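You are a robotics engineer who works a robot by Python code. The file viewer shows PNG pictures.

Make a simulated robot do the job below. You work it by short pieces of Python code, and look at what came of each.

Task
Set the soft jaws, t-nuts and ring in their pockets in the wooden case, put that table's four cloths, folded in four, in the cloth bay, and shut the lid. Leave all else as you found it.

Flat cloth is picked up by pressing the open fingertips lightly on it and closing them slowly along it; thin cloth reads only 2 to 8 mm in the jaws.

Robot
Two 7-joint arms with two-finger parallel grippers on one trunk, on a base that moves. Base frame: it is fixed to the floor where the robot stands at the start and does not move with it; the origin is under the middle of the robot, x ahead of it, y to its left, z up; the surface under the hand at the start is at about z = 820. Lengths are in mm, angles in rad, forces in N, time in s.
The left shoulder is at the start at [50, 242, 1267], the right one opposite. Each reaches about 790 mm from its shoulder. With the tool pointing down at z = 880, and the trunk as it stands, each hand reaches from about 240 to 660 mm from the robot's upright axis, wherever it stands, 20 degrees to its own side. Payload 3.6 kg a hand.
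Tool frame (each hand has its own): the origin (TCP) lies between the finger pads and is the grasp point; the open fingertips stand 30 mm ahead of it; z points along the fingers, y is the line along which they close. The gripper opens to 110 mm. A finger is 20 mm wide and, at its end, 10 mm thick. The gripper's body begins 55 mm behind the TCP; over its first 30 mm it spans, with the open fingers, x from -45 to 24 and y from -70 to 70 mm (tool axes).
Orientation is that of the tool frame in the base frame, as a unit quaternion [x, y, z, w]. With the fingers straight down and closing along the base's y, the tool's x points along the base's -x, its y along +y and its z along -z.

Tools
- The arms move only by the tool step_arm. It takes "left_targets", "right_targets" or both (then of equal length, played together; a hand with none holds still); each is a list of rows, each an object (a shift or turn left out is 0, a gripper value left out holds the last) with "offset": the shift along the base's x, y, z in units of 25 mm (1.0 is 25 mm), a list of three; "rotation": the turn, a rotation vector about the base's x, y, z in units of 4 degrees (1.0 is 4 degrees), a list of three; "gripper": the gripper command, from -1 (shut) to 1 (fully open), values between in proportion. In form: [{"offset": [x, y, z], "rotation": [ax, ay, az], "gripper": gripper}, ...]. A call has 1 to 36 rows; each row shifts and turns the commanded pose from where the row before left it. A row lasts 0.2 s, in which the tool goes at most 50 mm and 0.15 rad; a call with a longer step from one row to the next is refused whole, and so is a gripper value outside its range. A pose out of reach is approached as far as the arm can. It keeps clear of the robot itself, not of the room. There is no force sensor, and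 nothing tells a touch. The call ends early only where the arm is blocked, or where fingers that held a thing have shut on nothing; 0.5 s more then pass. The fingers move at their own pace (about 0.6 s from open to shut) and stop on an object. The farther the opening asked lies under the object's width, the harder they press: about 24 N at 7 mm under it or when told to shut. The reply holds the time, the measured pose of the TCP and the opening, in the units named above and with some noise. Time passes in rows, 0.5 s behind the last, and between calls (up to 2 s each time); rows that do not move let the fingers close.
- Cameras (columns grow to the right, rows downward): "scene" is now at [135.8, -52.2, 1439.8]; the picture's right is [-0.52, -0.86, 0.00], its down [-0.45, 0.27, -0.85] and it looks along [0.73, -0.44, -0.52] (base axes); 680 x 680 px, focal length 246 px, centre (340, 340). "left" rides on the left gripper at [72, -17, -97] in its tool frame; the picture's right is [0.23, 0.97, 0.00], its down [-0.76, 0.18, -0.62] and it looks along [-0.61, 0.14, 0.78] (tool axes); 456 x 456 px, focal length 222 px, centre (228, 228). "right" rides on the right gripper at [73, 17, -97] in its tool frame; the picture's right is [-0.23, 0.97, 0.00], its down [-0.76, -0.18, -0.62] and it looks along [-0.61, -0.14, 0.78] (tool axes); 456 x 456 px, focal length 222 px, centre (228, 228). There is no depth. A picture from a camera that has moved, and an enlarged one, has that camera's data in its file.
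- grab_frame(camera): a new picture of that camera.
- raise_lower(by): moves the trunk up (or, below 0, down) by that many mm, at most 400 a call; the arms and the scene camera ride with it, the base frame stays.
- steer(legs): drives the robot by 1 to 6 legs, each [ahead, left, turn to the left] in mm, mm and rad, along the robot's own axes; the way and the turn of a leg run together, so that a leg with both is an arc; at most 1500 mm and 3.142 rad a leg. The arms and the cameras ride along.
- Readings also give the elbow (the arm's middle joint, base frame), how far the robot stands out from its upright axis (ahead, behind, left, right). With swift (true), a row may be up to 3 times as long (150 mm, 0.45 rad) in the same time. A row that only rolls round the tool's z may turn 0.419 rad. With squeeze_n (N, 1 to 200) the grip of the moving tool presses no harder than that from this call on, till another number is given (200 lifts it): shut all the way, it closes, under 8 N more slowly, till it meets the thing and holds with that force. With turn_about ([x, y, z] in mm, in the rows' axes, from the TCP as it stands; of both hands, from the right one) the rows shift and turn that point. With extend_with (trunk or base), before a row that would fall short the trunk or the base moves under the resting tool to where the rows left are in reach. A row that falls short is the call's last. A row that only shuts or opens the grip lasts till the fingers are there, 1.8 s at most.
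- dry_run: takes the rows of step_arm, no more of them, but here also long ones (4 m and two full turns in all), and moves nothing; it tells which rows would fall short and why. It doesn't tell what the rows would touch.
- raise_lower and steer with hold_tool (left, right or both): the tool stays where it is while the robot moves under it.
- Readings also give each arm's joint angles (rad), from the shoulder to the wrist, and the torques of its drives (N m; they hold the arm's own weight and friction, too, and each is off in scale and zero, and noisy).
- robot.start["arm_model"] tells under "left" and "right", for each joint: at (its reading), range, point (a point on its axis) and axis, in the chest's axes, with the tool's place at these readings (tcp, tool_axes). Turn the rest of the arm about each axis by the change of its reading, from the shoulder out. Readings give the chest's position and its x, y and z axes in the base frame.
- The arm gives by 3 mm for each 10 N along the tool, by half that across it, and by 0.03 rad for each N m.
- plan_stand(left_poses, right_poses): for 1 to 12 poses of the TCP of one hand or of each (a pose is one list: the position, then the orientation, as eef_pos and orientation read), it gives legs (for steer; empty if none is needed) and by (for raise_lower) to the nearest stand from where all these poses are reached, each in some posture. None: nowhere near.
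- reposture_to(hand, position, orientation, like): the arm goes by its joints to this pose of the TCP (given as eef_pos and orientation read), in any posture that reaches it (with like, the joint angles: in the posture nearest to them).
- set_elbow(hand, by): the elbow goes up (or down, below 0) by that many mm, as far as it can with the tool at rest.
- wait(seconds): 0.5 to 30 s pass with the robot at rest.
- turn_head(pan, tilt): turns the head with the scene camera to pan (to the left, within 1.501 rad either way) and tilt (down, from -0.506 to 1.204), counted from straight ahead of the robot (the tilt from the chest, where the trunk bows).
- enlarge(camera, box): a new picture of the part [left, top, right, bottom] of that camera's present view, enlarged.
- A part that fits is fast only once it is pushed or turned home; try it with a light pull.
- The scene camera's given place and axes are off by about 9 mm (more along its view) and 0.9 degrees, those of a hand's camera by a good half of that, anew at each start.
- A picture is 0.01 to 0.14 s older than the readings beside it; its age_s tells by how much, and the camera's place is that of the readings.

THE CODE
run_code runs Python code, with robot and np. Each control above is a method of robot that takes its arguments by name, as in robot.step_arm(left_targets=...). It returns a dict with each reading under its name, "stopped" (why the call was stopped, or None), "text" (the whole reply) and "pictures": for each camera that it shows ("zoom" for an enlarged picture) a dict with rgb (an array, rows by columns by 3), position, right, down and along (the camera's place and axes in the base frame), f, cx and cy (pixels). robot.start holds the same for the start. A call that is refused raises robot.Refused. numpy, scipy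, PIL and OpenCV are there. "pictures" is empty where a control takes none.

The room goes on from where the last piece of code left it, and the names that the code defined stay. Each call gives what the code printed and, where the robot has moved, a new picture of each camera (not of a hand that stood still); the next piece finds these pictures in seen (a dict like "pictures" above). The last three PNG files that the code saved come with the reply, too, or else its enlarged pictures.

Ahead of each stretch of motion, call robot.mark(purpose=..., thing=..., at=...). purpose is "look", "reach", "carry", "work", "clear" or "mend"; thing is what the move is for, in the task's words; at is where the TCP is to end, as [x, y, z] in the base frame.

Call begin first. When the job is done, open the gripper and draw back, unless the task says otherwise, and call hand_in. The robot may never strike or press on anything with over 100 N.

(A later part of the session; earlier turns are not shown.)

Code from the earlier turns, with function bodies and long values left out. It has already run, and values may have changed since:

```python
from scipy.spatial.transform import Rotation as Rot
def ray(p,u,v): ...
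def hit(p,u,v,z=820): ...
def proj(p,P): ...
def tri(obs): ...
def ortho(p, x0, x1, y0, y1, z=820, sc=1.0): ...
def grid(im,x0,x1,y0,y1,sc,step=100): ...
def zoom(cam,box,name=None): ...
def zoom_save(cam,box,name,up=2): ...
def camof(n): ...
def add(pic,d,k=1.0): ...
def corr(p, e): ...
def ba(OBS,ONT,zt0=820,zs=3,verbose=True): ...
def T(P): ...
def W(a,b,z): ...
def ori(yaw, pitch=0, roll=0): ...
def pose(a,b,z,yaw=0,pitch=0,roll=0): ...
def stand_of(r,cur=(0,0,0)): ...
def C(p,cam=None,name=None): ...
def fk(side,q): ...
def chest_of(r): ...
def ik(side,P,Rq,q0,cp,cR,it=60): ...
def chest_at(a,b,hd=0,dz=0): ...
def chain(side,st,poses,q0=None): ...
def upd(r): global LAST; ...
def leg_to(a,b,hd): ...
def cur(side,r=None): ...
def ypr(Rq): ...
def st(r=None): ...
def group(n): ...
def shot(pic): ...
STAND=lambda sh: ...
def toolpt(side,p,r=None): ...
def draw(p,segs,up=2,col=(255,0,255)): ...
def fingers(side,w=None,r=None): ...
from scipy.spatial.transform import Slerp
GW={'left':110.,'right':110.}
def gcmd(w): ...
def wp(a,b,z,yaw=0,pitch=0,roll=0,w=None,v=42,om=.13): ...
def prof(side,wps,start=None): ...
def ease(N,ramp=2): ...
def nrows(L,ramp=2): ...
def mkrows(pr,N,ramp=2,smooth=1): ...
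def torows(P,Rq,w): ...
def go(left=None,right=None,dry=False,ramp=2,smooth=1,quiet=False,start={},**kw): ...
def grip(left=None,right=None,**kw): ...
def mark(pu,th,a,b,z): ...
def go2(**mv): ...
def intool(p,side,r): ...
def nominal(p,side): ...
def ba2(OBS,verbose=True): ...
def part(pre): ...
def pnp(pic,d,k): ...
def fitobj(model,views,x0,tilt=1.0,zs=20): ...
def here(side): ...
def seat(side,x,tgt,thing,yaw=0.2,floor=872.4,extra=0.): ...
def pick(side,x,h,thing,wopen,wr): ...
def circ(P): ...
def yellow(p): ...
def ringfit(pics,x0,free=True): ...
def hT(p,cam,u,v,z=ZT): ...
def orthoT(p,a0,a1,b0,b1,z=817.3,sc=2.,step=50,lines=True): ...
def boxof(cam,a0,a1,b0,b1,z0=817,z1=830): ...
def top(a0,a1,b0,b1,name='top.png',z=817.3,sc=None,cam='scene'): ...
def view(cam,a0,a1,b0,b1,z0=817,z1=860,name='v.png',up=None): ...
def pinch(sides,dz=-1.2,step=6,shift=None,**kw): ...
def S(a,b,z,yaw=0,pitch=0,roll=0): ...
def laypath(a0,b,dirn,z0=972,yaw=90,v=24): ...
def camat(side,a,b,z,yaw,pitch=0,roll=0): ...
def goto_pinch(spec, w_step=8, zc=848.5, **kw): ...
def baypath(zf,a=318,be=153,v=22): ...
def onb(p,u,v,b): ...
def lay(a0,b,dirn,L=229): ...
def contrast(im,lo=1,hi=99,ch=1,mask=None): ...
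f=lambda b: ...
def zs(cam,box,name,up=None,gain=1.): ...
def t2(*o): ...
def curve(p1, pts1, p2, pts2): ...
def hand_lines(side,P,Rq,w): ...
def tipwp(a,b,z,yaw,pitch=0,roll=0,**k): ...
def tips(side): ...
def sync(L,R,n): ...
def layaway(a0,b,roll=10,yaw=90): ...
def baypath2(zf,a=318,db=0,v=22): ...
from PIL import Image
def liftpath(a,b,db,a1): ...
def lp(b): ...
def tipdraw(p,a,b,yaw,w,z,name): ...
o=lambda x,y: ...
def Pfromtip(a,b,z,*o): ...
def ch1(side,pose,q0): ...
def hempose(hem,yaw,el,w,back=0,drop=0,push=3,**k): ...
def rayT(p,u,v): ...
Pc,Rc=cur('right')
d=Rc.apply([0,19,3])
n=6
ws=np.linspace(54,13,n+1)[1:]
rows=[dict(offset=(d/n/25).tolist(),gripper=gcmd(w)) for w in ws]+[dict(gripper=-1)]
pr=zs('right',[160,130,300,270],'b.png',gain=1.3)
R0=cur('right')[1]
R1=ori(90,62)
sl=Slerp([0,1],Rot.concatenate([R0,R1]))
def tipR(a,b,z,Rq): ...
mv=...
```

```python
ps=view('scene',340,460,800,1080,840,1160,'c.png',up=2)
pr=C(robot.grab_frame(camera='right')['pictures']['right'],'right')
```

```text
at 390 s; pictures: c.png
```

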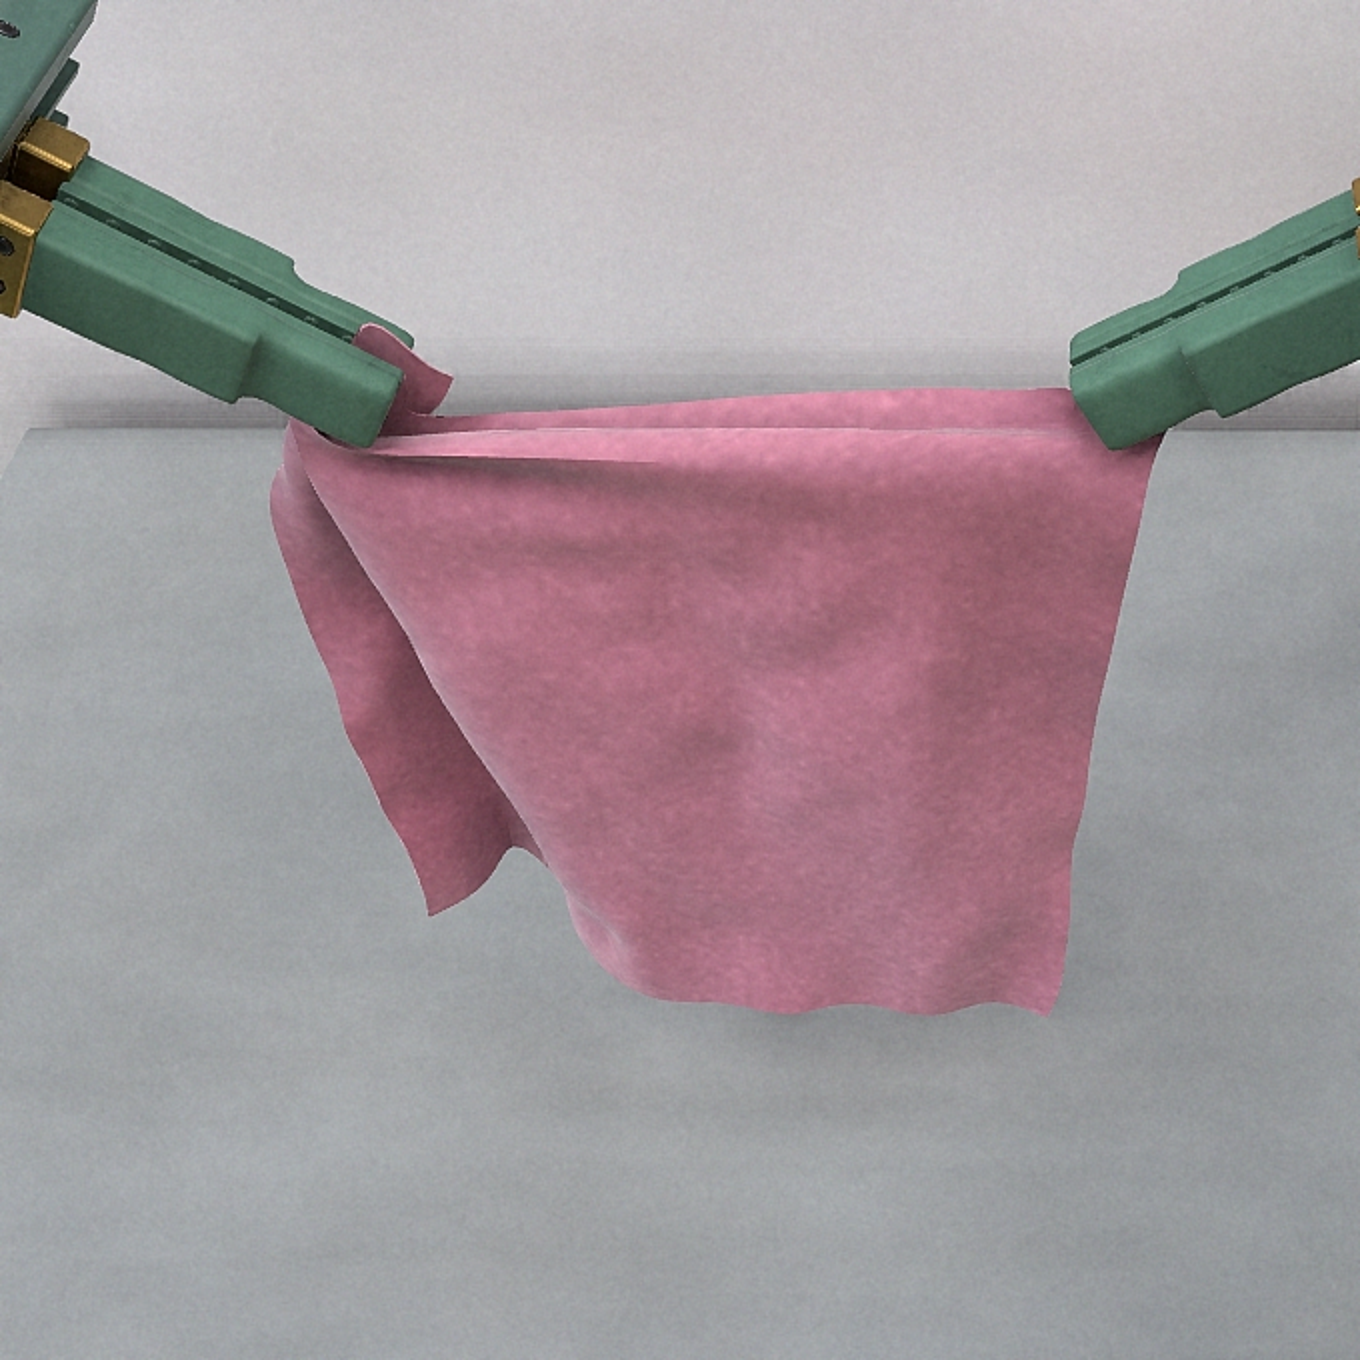

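```python
def onA(p,u,v,a):
    c=T(np.array(p['position']));d=T(hit(p,u/2,v/2,700))-c;return np.round(c+d*(a-c[0])/d[0],0)
for px in [(1048,1018),(660,1000),(429,915),(515,845),(1165,432),(1070,389),(440,417),(453,377),(368,324),(292,425),(271,510)]:
    print(px,onA(ps,*px,400))
Image.fromarray(pr['rgb']).resize((912,912),Image.BICUBIC).save('b.png')
zs('scene',[212,245,262,295],'a.png',gain=1.2);
```

```text
(1048, 1018) [400. 880. 876.]
(660, 1000) [ 400. 1012.  887.]
(429, 915) [ 400. 1076.  934.]
(515, 845) [ 400. 1039.  969.]
(1165, 432) [ 400.  840. 1123.]
(1070, 389) [ 400.  863. 1135.]
(440, 417) [ 400. 1014. 1127.]
(453, 377) [ 400. 1008. 1138.]
(368, 324) [ 400. 1023. 1152.]
(292, 425) [ 400. 1050. 1124.]
(271, 510) [ 400. 1065. 1098.]
at 390 s; pictures: b.png, a.png
```

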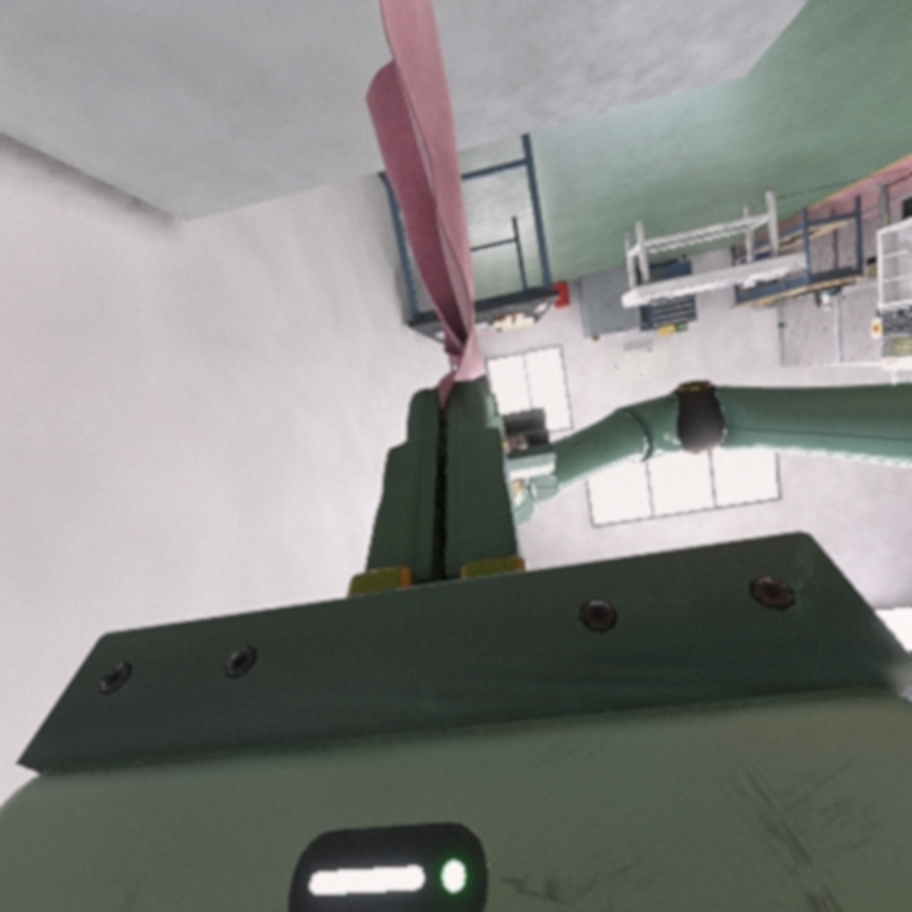

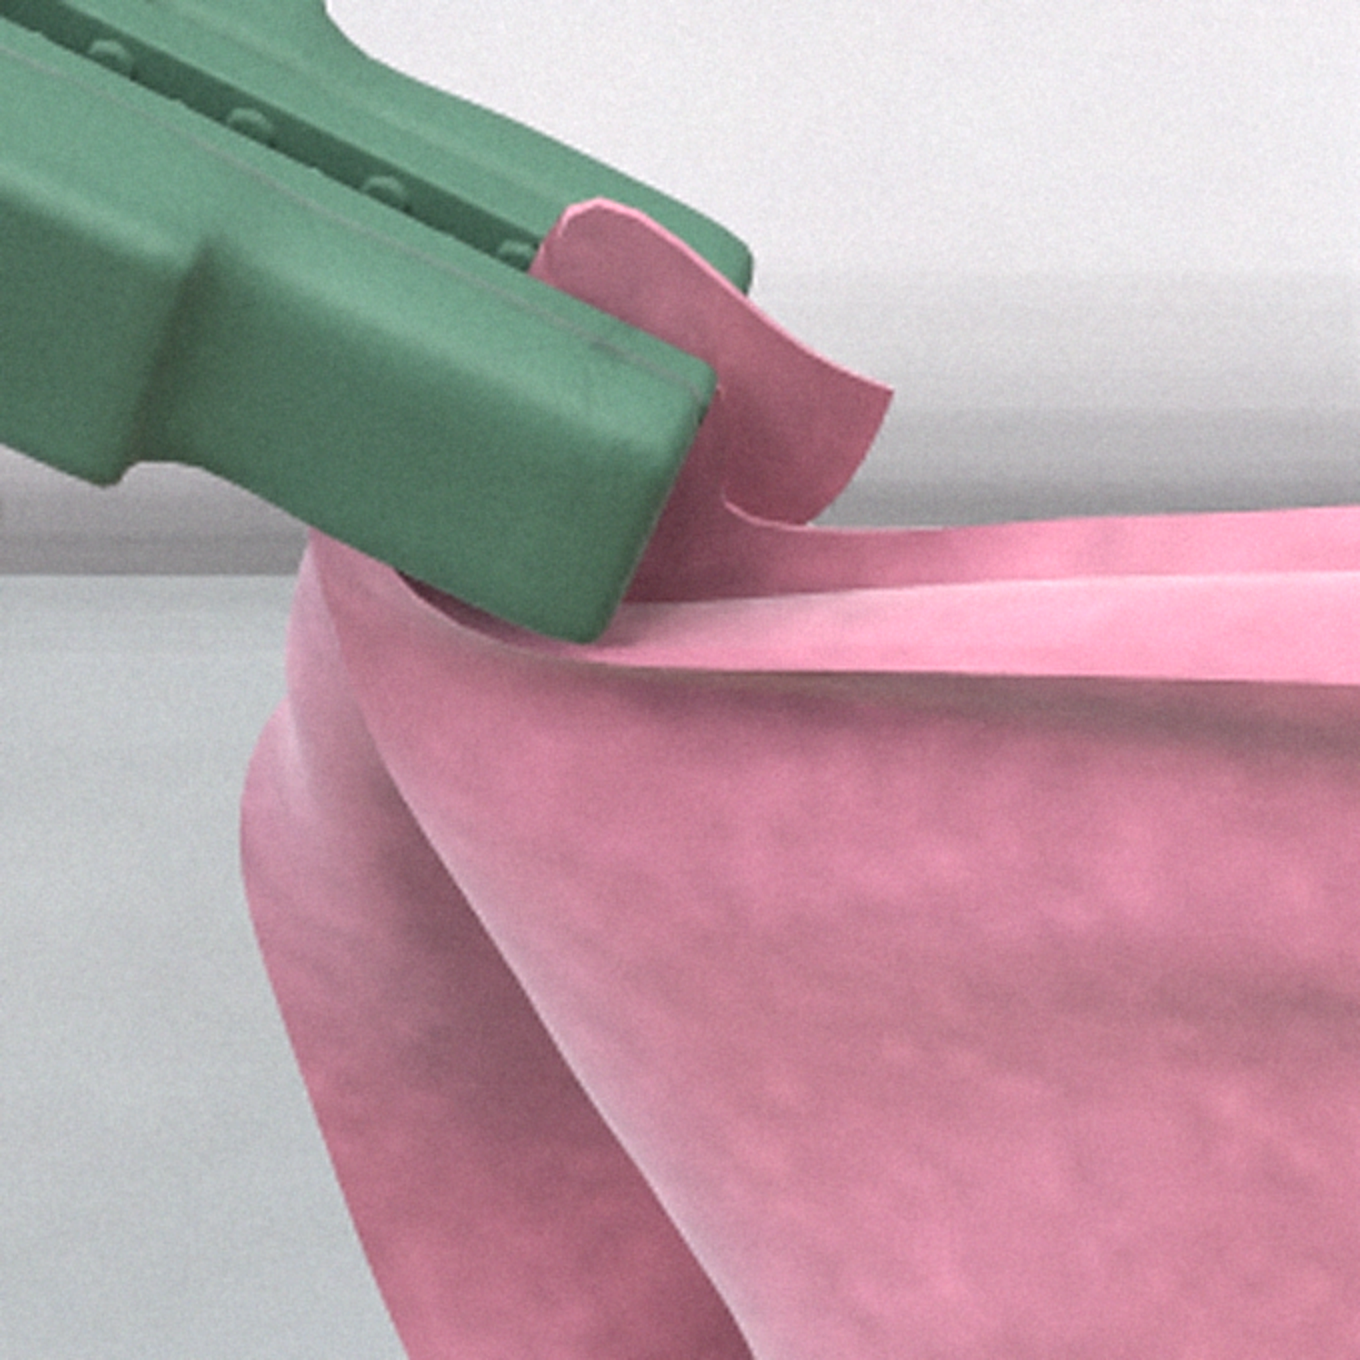

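```python
az=[(392,1102),(365,1075),(315,1045),(250,980),(190,912),(143,862),(120,849),(112,834)]
pL=[-53,-50,-47,-44,-41,-40,-40,-40];pR=[58,53,47,41,36,33,33,33]
mv=sync([tipwp(a,1021,z,90,p) for (a,z),p in zip(az,pL)],[tipwp(a,857,z,90,p) for (a,z),p in zip(az,pR)],[1.6,1.6,2.3,3.4,3.4,2.8,1.5,1.4])
mark('work','pink cloth',112,841,859)
r=go2(**mv)
print(tips('left'),tips('right'))
top(60,440,780,1160,'a.png')
```

```text
20 rows
t 394.6 stopped None | base [-122.    837.21] -0.1 chest z 1266.4
  left [ 112.33 1040.07  858.  ] ypr [ 89.7  -40.35  -0.18] w 2.5 q [0.81, 1.28, -1.7, 2.18, -1.9, 0.49, -1.03] elb [   5.65 1371.04 1174.1 ] tq [6.4, 9.4, 2.5, 1.0, -0.3, 0.4, -0.3]
  right [111.92 840.05 860.3 ] ypr [90.25 33.37 -0.03] w 1.5 q [0.4, 0.55, -1.23, 2.15, 1.03, -1.37, 0.11] elb [  26.99  459.52 1001.1 ] tq [5.8, 4.0, 3.7, 3.4, -0.3, -0.9, -0.0]
[ 112.32 1020.65  835.14] [111.86 856.55 835.25]
at 395 s; pictures: scene, right, left, a.png
```

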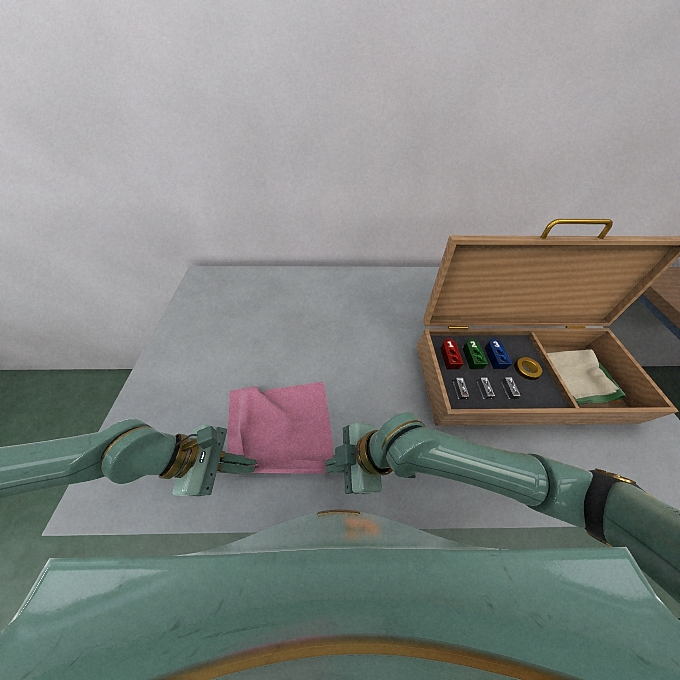

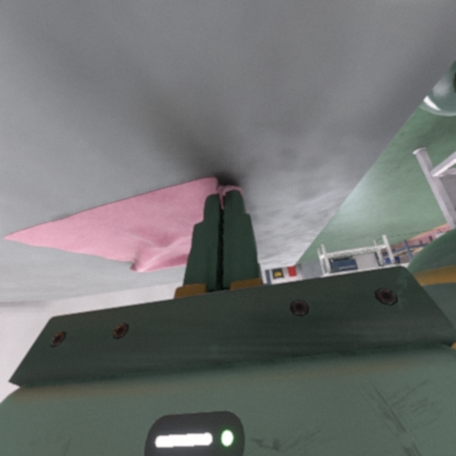

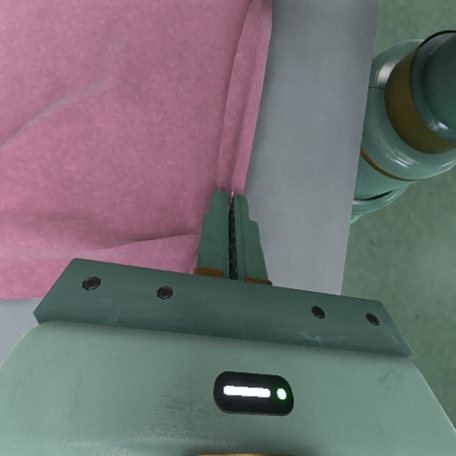

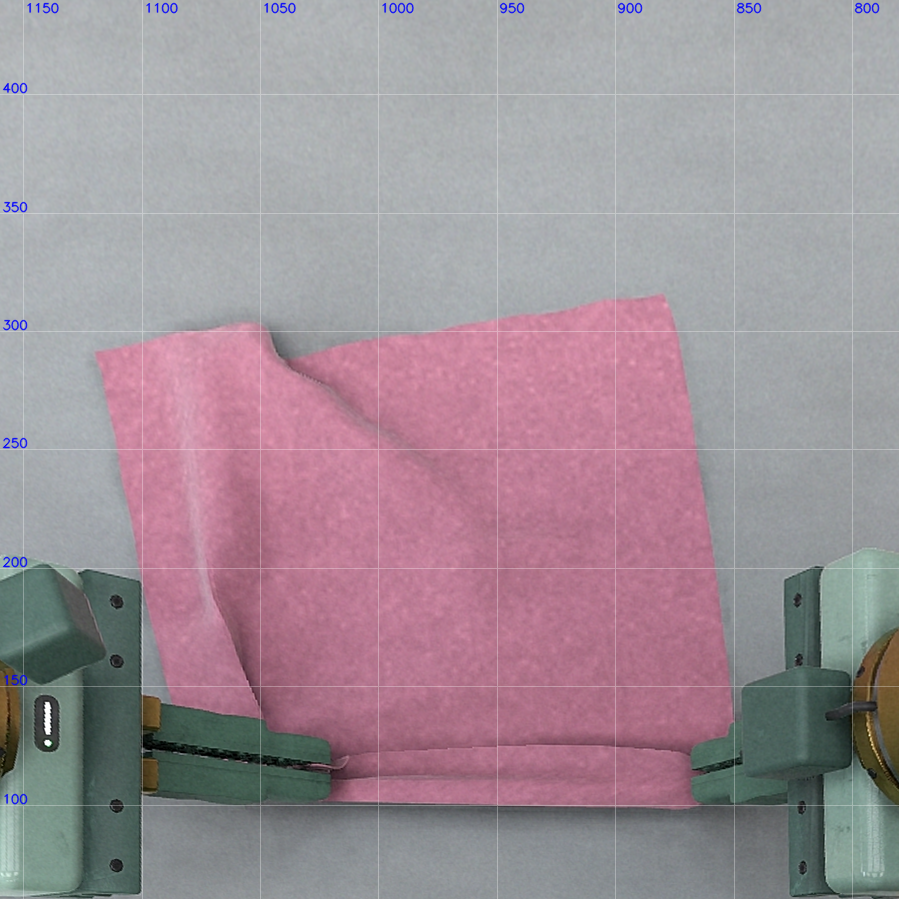

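```python
zs('scene',[240,430,350,500],'a.png',gain=1.2)
zs('right',[180,150,270,240],'b.png',gain=1.3)
zs('left',[130,0,330,200],'c.png',gain=1.2);
```

```text
at 395 s; pictures: a.png, b.png, c.png
```

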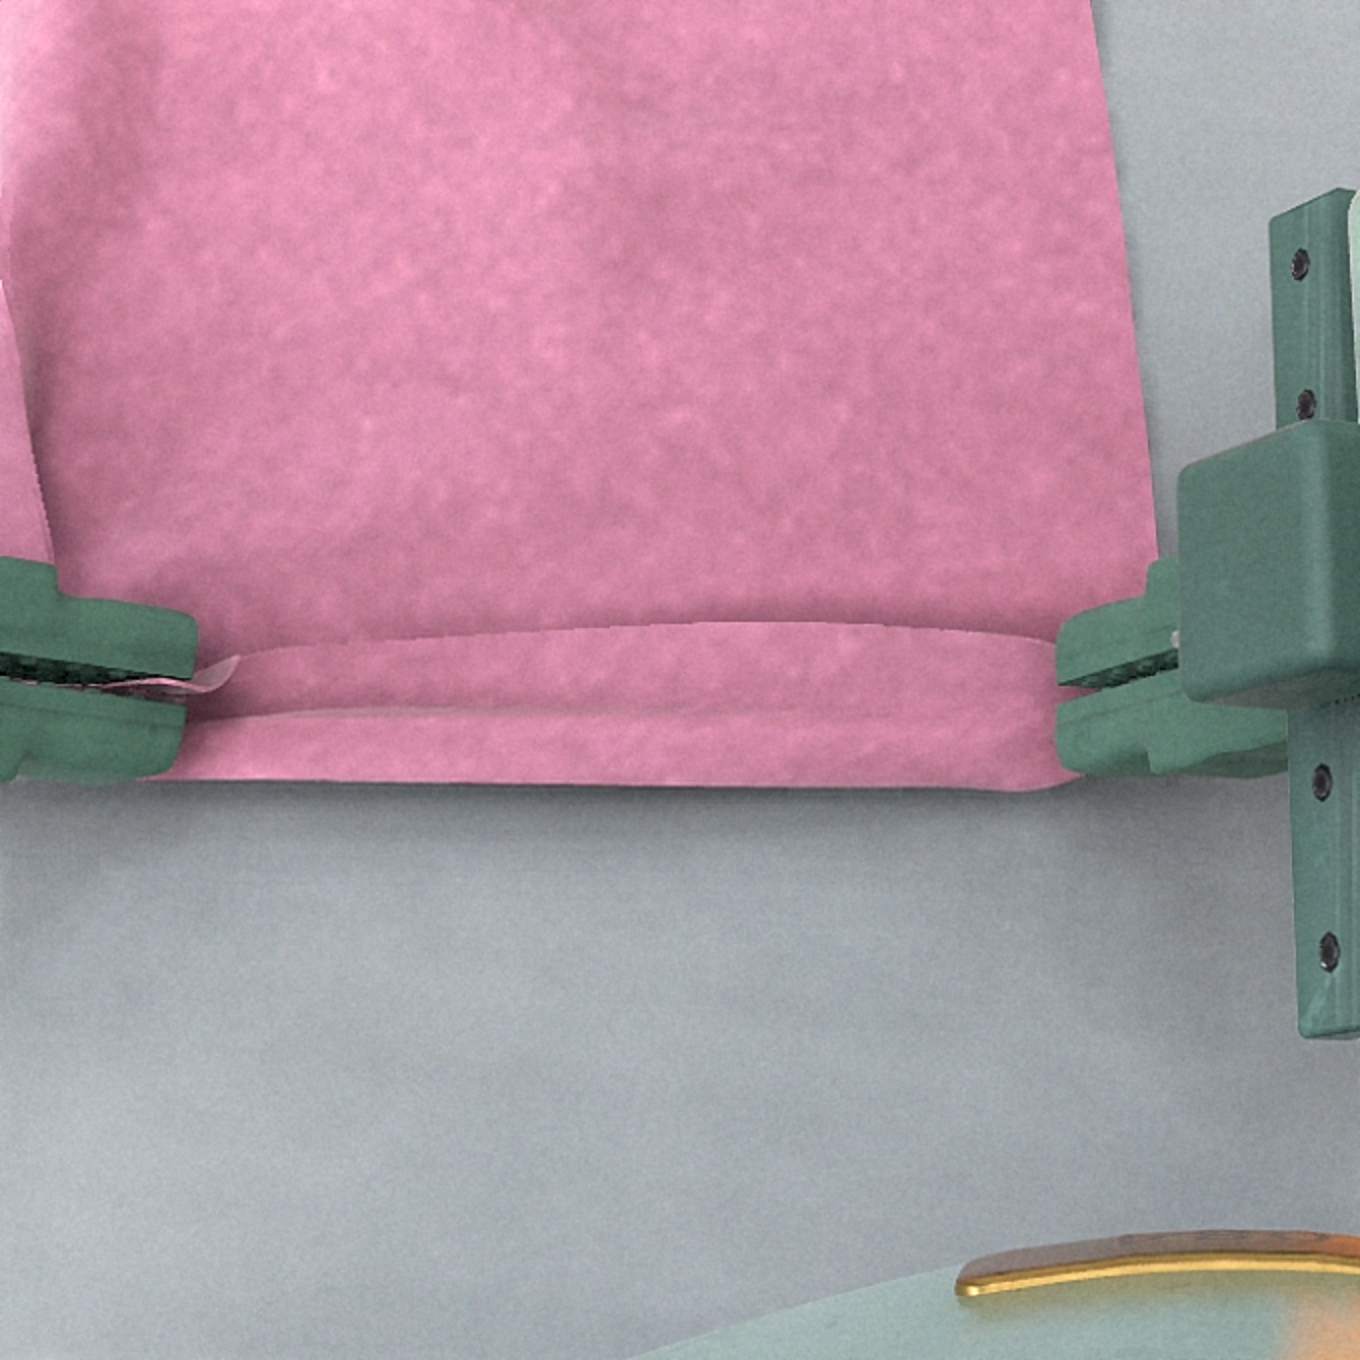

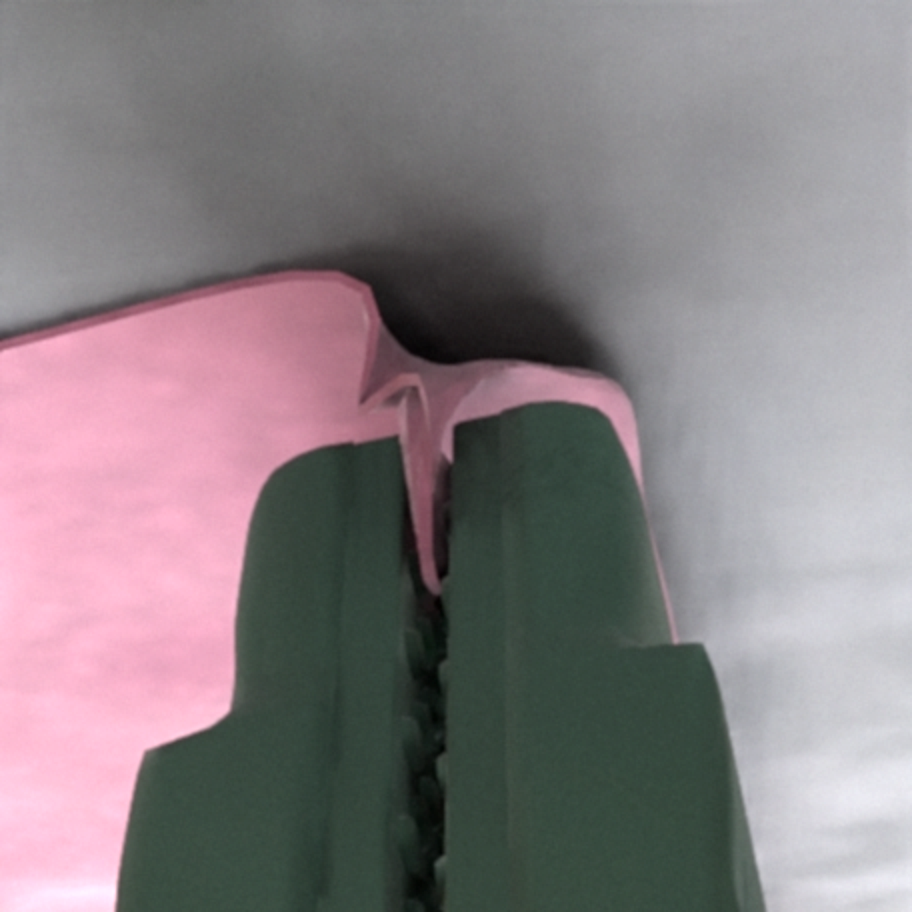

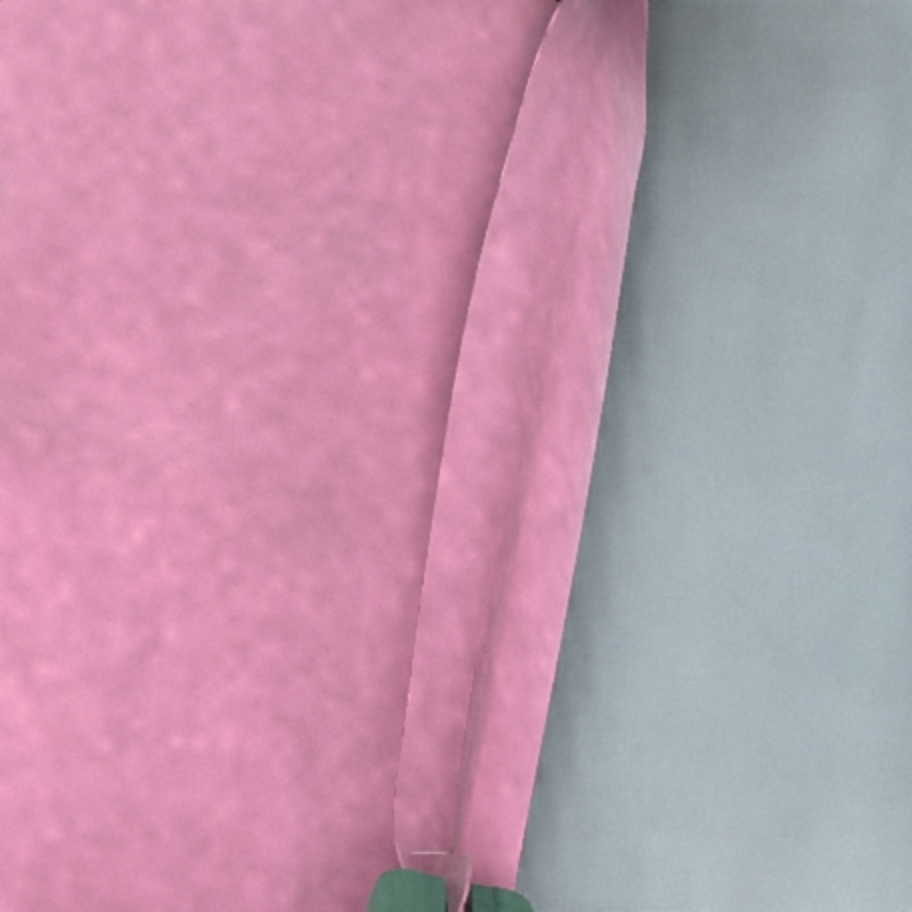

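```python
mark('work','pink cloth',62,828,859)
mv=sync([tipwp(88,1032,836,90,-40,w=14),tipwp(62,1050,838,90,-38,w=14)],[tipwp(88,851,836,90,33),tipwp(62,845,834,90,32)],[2.5,2.5])
GW['left']=14
go(dry=True,**mv)
```

```text
7 rows: every row is in reach
at 395 s; pictures: scene
```

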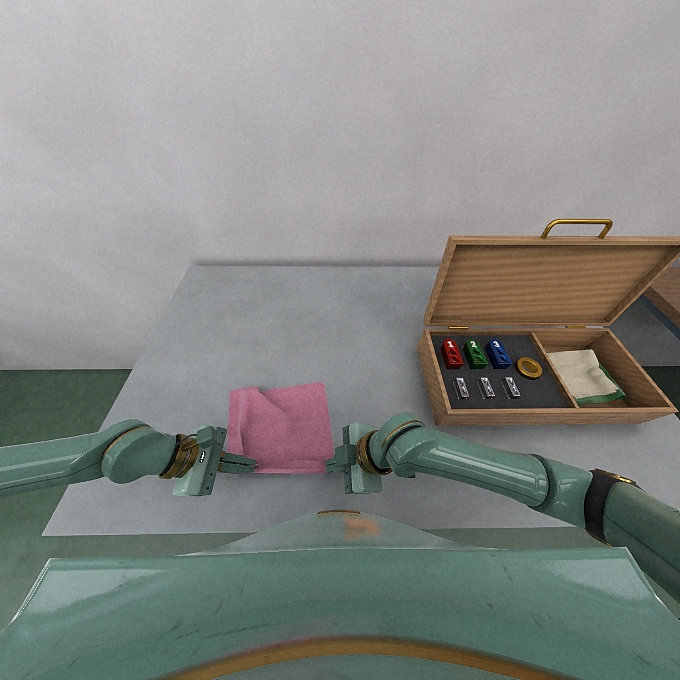

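```python
grip(left=14)
r=go(**mv)
top(10,390,780,1160,'a.png')
```

```text
grip 11.8 1.5 None
7 rows
t 397.5 stopped None | base [-122.    837.21] -0.1 chest z 1266.4
  left [  61.5  1067.89  862.2 ] ypr [ 90.05 -37.81   0.02] w 14.8 q [0.72, 1.42, -1.74, 2.29, -2.06, 0.44, -0.96] elb [ -28.28 1385.05 1199.9 ] tq [5.4, 7.0, 3.0, 6.5, 0.3, -0.3, -0.3]
  right [ 61.92 829.68 859.2 ] ypr [89.6  32.06  0.16] w 1.5 q [0.3, 0.59, -1.27, 2.27, 0.88, -1.41, 0.2] elb [ -6.01 447.97 998.3 ] tq [4.8, -0.4, 2.5, 5.4, 0.1, 0.5, 0.0]
at 398 s; pictures: scene, right, left, a.png
```

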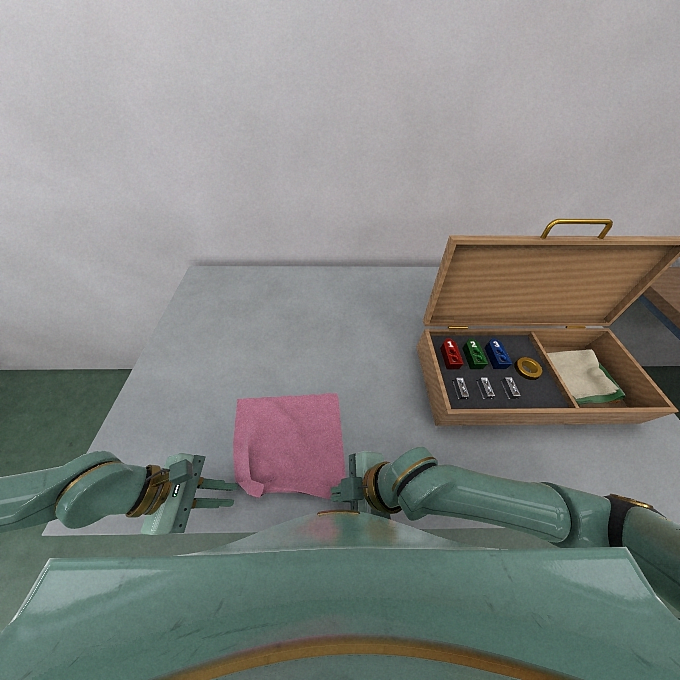

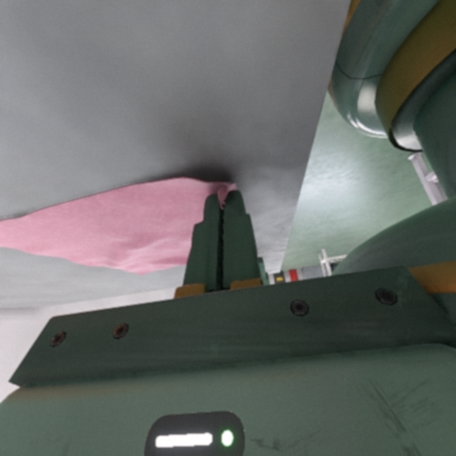

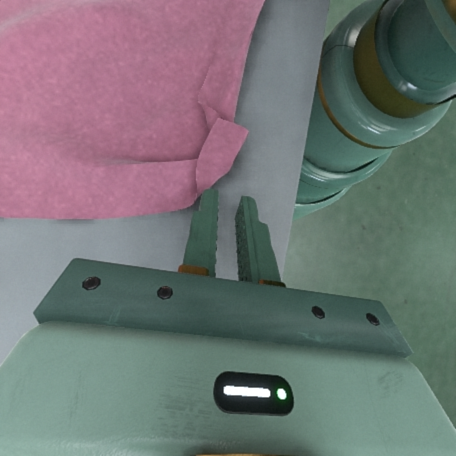

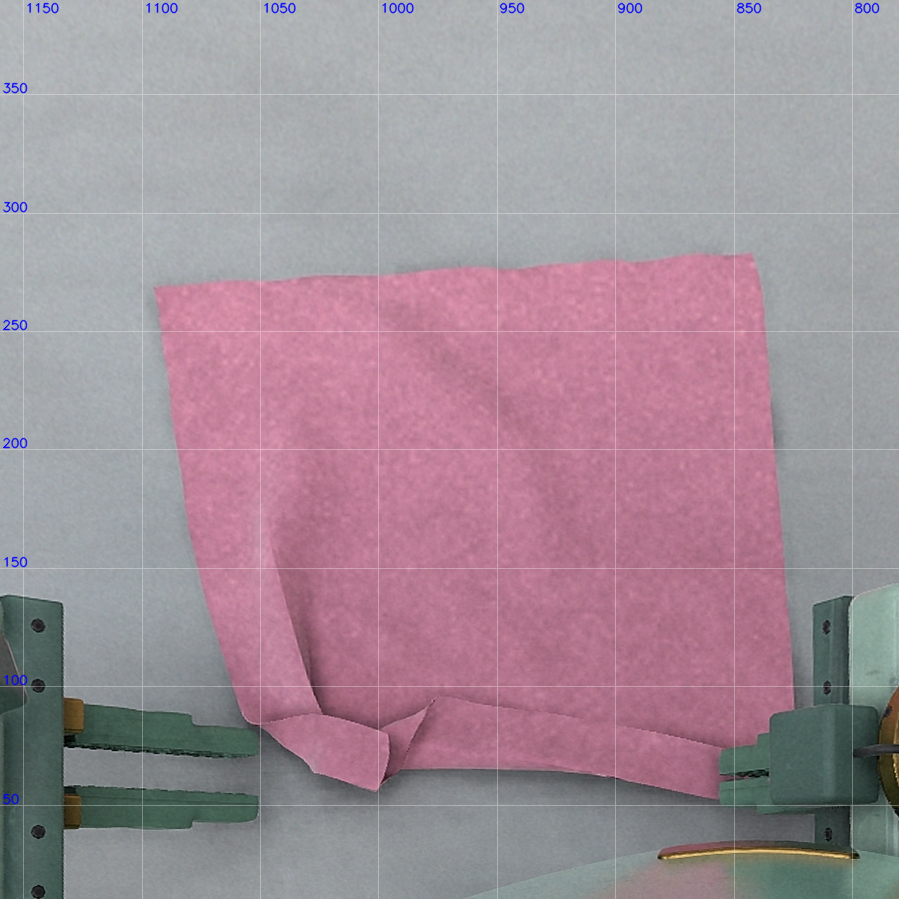

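```python
ps=zs('scene',[230,455,290,515],'a.png',gain=1.2)
pl=zs('left',[160,85,290,215],'c.png',gain=1.2)
pr=zs('right',[180,150,270,240],'b.png',gain=1.3)
```

```text
at 398 s; pictures: a.png, c.png, b.png
```

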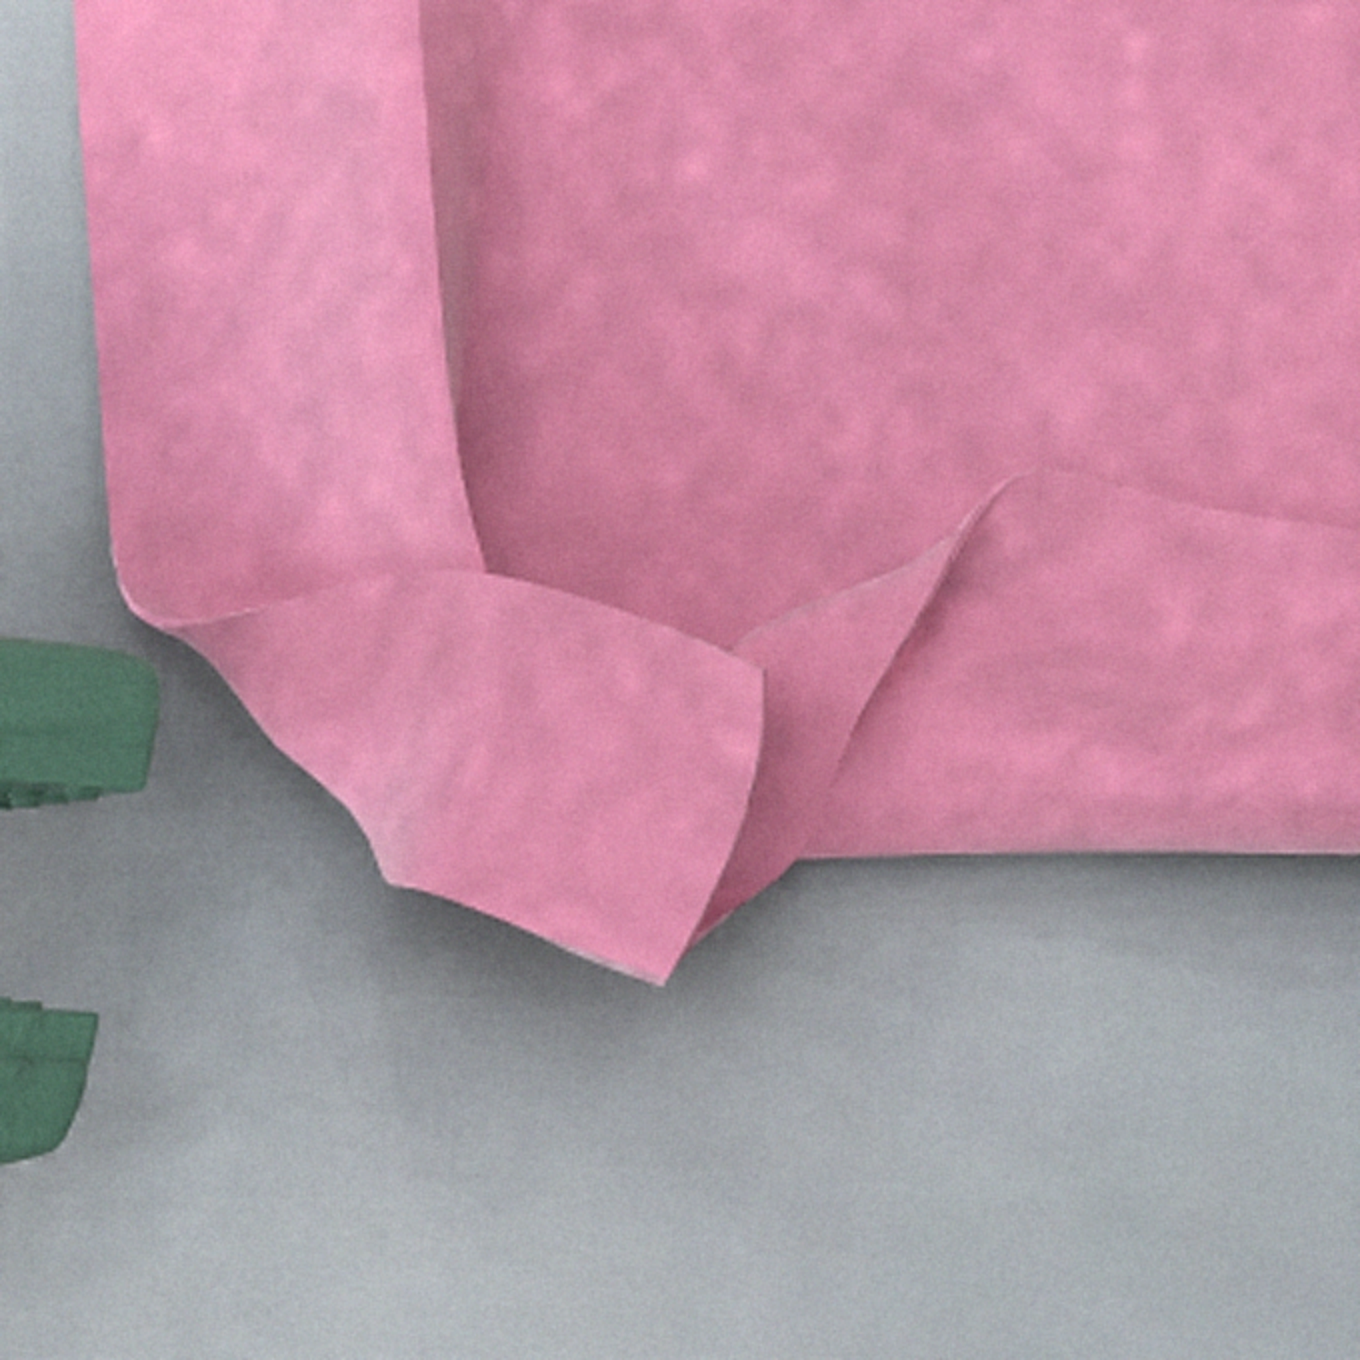

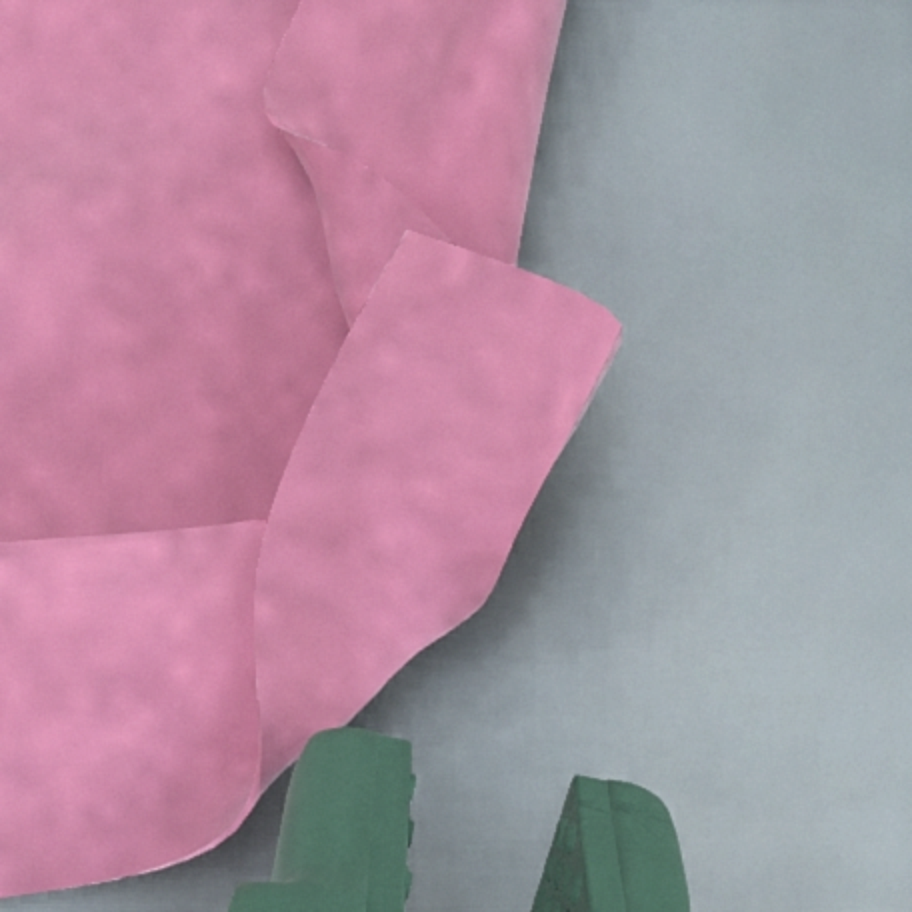

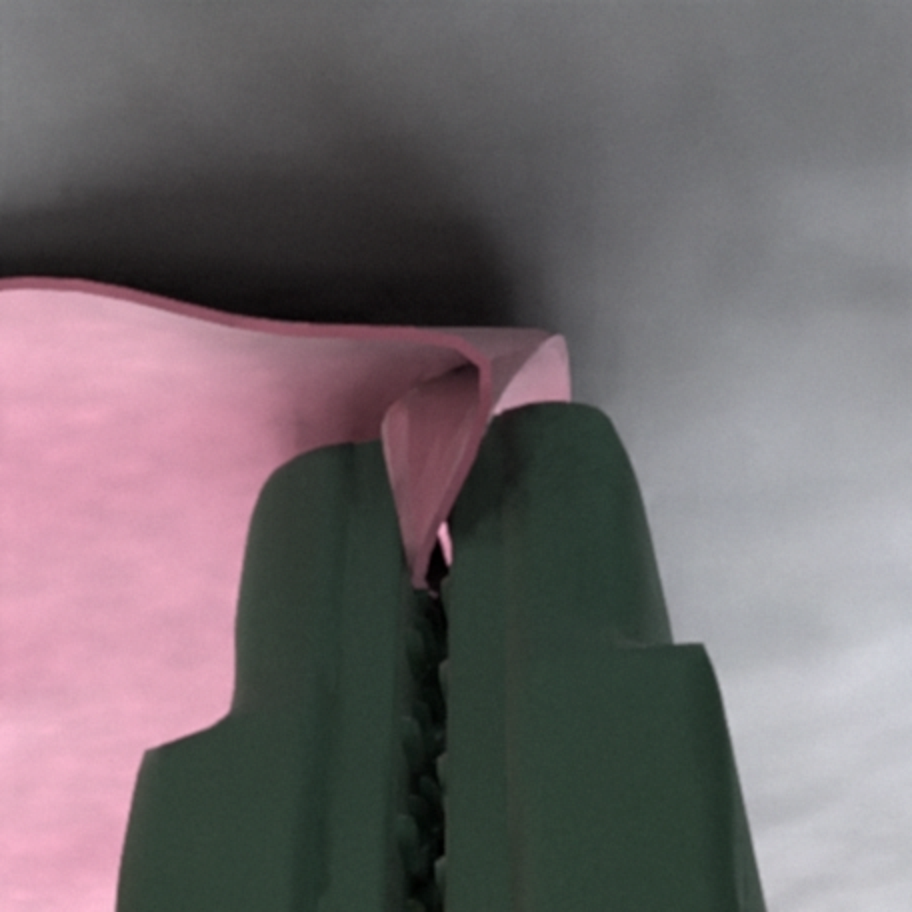

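```python
np.set_printoptions(precision=1,suppress=True)
print('A',t2((ps,763,671),(pl,408,230)))
print('foldtip',t2((ps,663,985),(pl,622,326)))
print('kink',t2((ps,388,882),(pl,485,602)))
print('hemcorner',t2((ps,1020,475),(pl,268,118)))
print('edge1',curve(ps,[(700,637),(600,598),(480,571),(360,575),(260,608),(170,625)],pl,[(408,230),(350,330),(300,425),(265,530),(255,620),(260,720),(255,800),(215,850)]))
```

```text
A (array([ 77.5, 991.1, 838.2]), array([0.4, 0.4]))
foldtip (array([ 54.4, 995.6, 838.7]), array([0., 0.]))
kink (array([  62.5, 1023.5,  830.4]), array([0.3, 0.3]))
hemcorner (array([ 94.5, 974.3, 820.5]), array([0.7, 0.7]))
edge1 [[  81.6  999.8  828.     0. ]
 [  86.9 1014.9  808.5    0.1]
 [  86.5 1020.6  828.9    0.5]
 [  82.8 1019.8  864.9    0. ]
 [  83.7 1038.1  834.1    0. ]
 [  82.5 1045.9  833.9    0. ]]
at 398 s; pictures: none, as the robot has not moved
```

```python
mark('reach','pink cloth',155,854,878)
grip(right=20)
r=go2(right=[tipwp(62,832,858,90,28,w=24,v=16),wp(105,835,905,92,12,w=44,v=22),wp(155,854,880,95,0,w=58,v=18)],
      left=[tipwp(70,1060,865,92,-30,w=24,v=16),wp(110,1066,905,97,-12,w=44,v=22),wp(146,1057,880,102,0,w=58,v=18)])
top(10,390,780,1160,'a.png')
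```

```text
grip 14.8 20.5 None
DRY: right hand would fall short: row 2, 3, 4 (row 2: the arm would meet the robot's body; short by 11.0 mm and 0.035 rad; another posture of the arm reaches the last pose; with extend_with the robot looks for a place from which the rows are in reach)
at 398 s; pictures: scene, right, a.png
```

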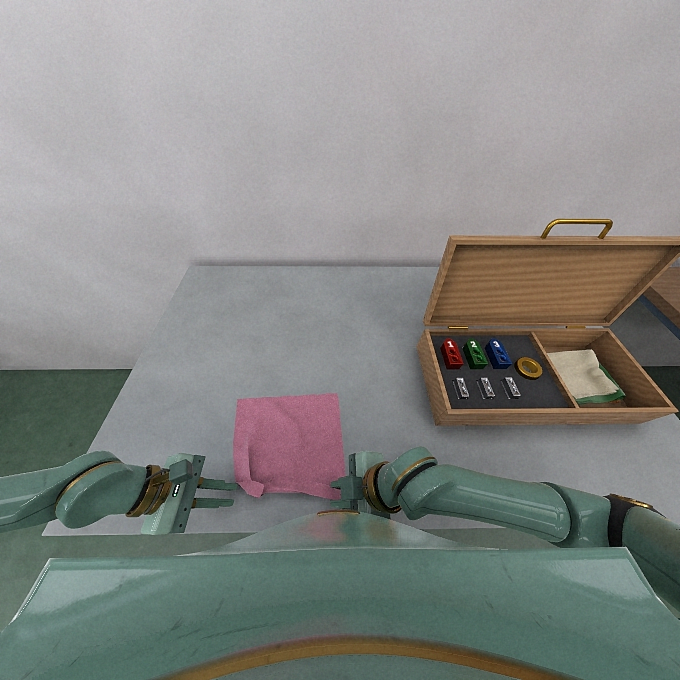

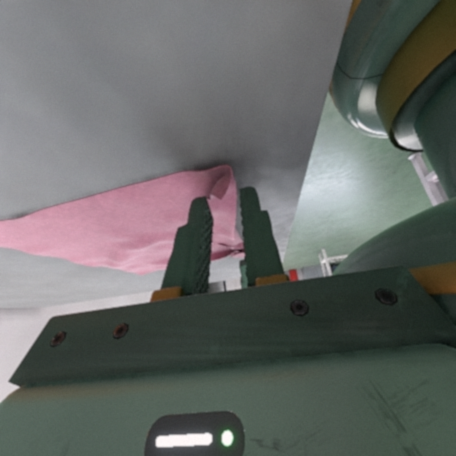

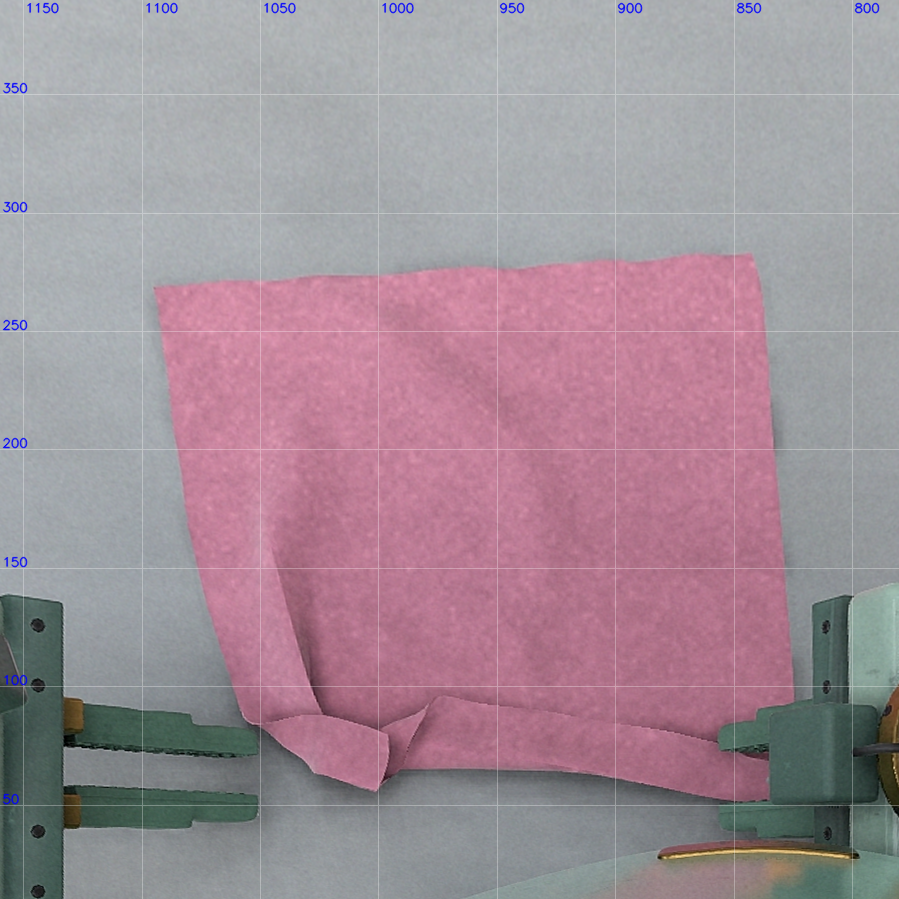

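```python
r=go2(right=[tipwp(66,828,843,90,34,w=22,v=14),tipwp(95,815,858,90,30,w=30,v=18),wp(135,830,895,92,12,w=48,v=22),wp(155,854,880,95,0,w=58,v=18)],
      left=[tipwp(70,1060,865,92,-30,w=24,v=16),wp(110,1066,905,97,-12,w=44,v=22),wp(146,1057,880,102,0,w=58,v=18)])
top(10,390,780,1160,'a.png')
```

```text
10 rows
t 400.7 stopped None | base [-122.1  837.2] -0.1 chest z 1266.2
  left [ 146.3 1056.4  880.3] ypr [102.   -0.1   0.1] w 58.8 q [1.02, 1.0, -1.68, 2.33, -2.76, 1.63, -0.43] elb [  83.5 1328.8 1147.9] tq [10.3, 3.6, 5.2, 5.8, -0.0, -0.2, -0.2]
  right [155.1 853.4 881.1] ypr [94.9 -0.2 -0.3] w 56.5 q [0.79, 0.19, -1.43, 1.92, 1.54, -2.24, 0.72] elb [ 135.3  568.1 1031. ] tq [9.1, -3.4, 5.5, 4.2, -0.1, 0.1, -0.0]
at 401 s; pictures: scene, right, left, a.png
```

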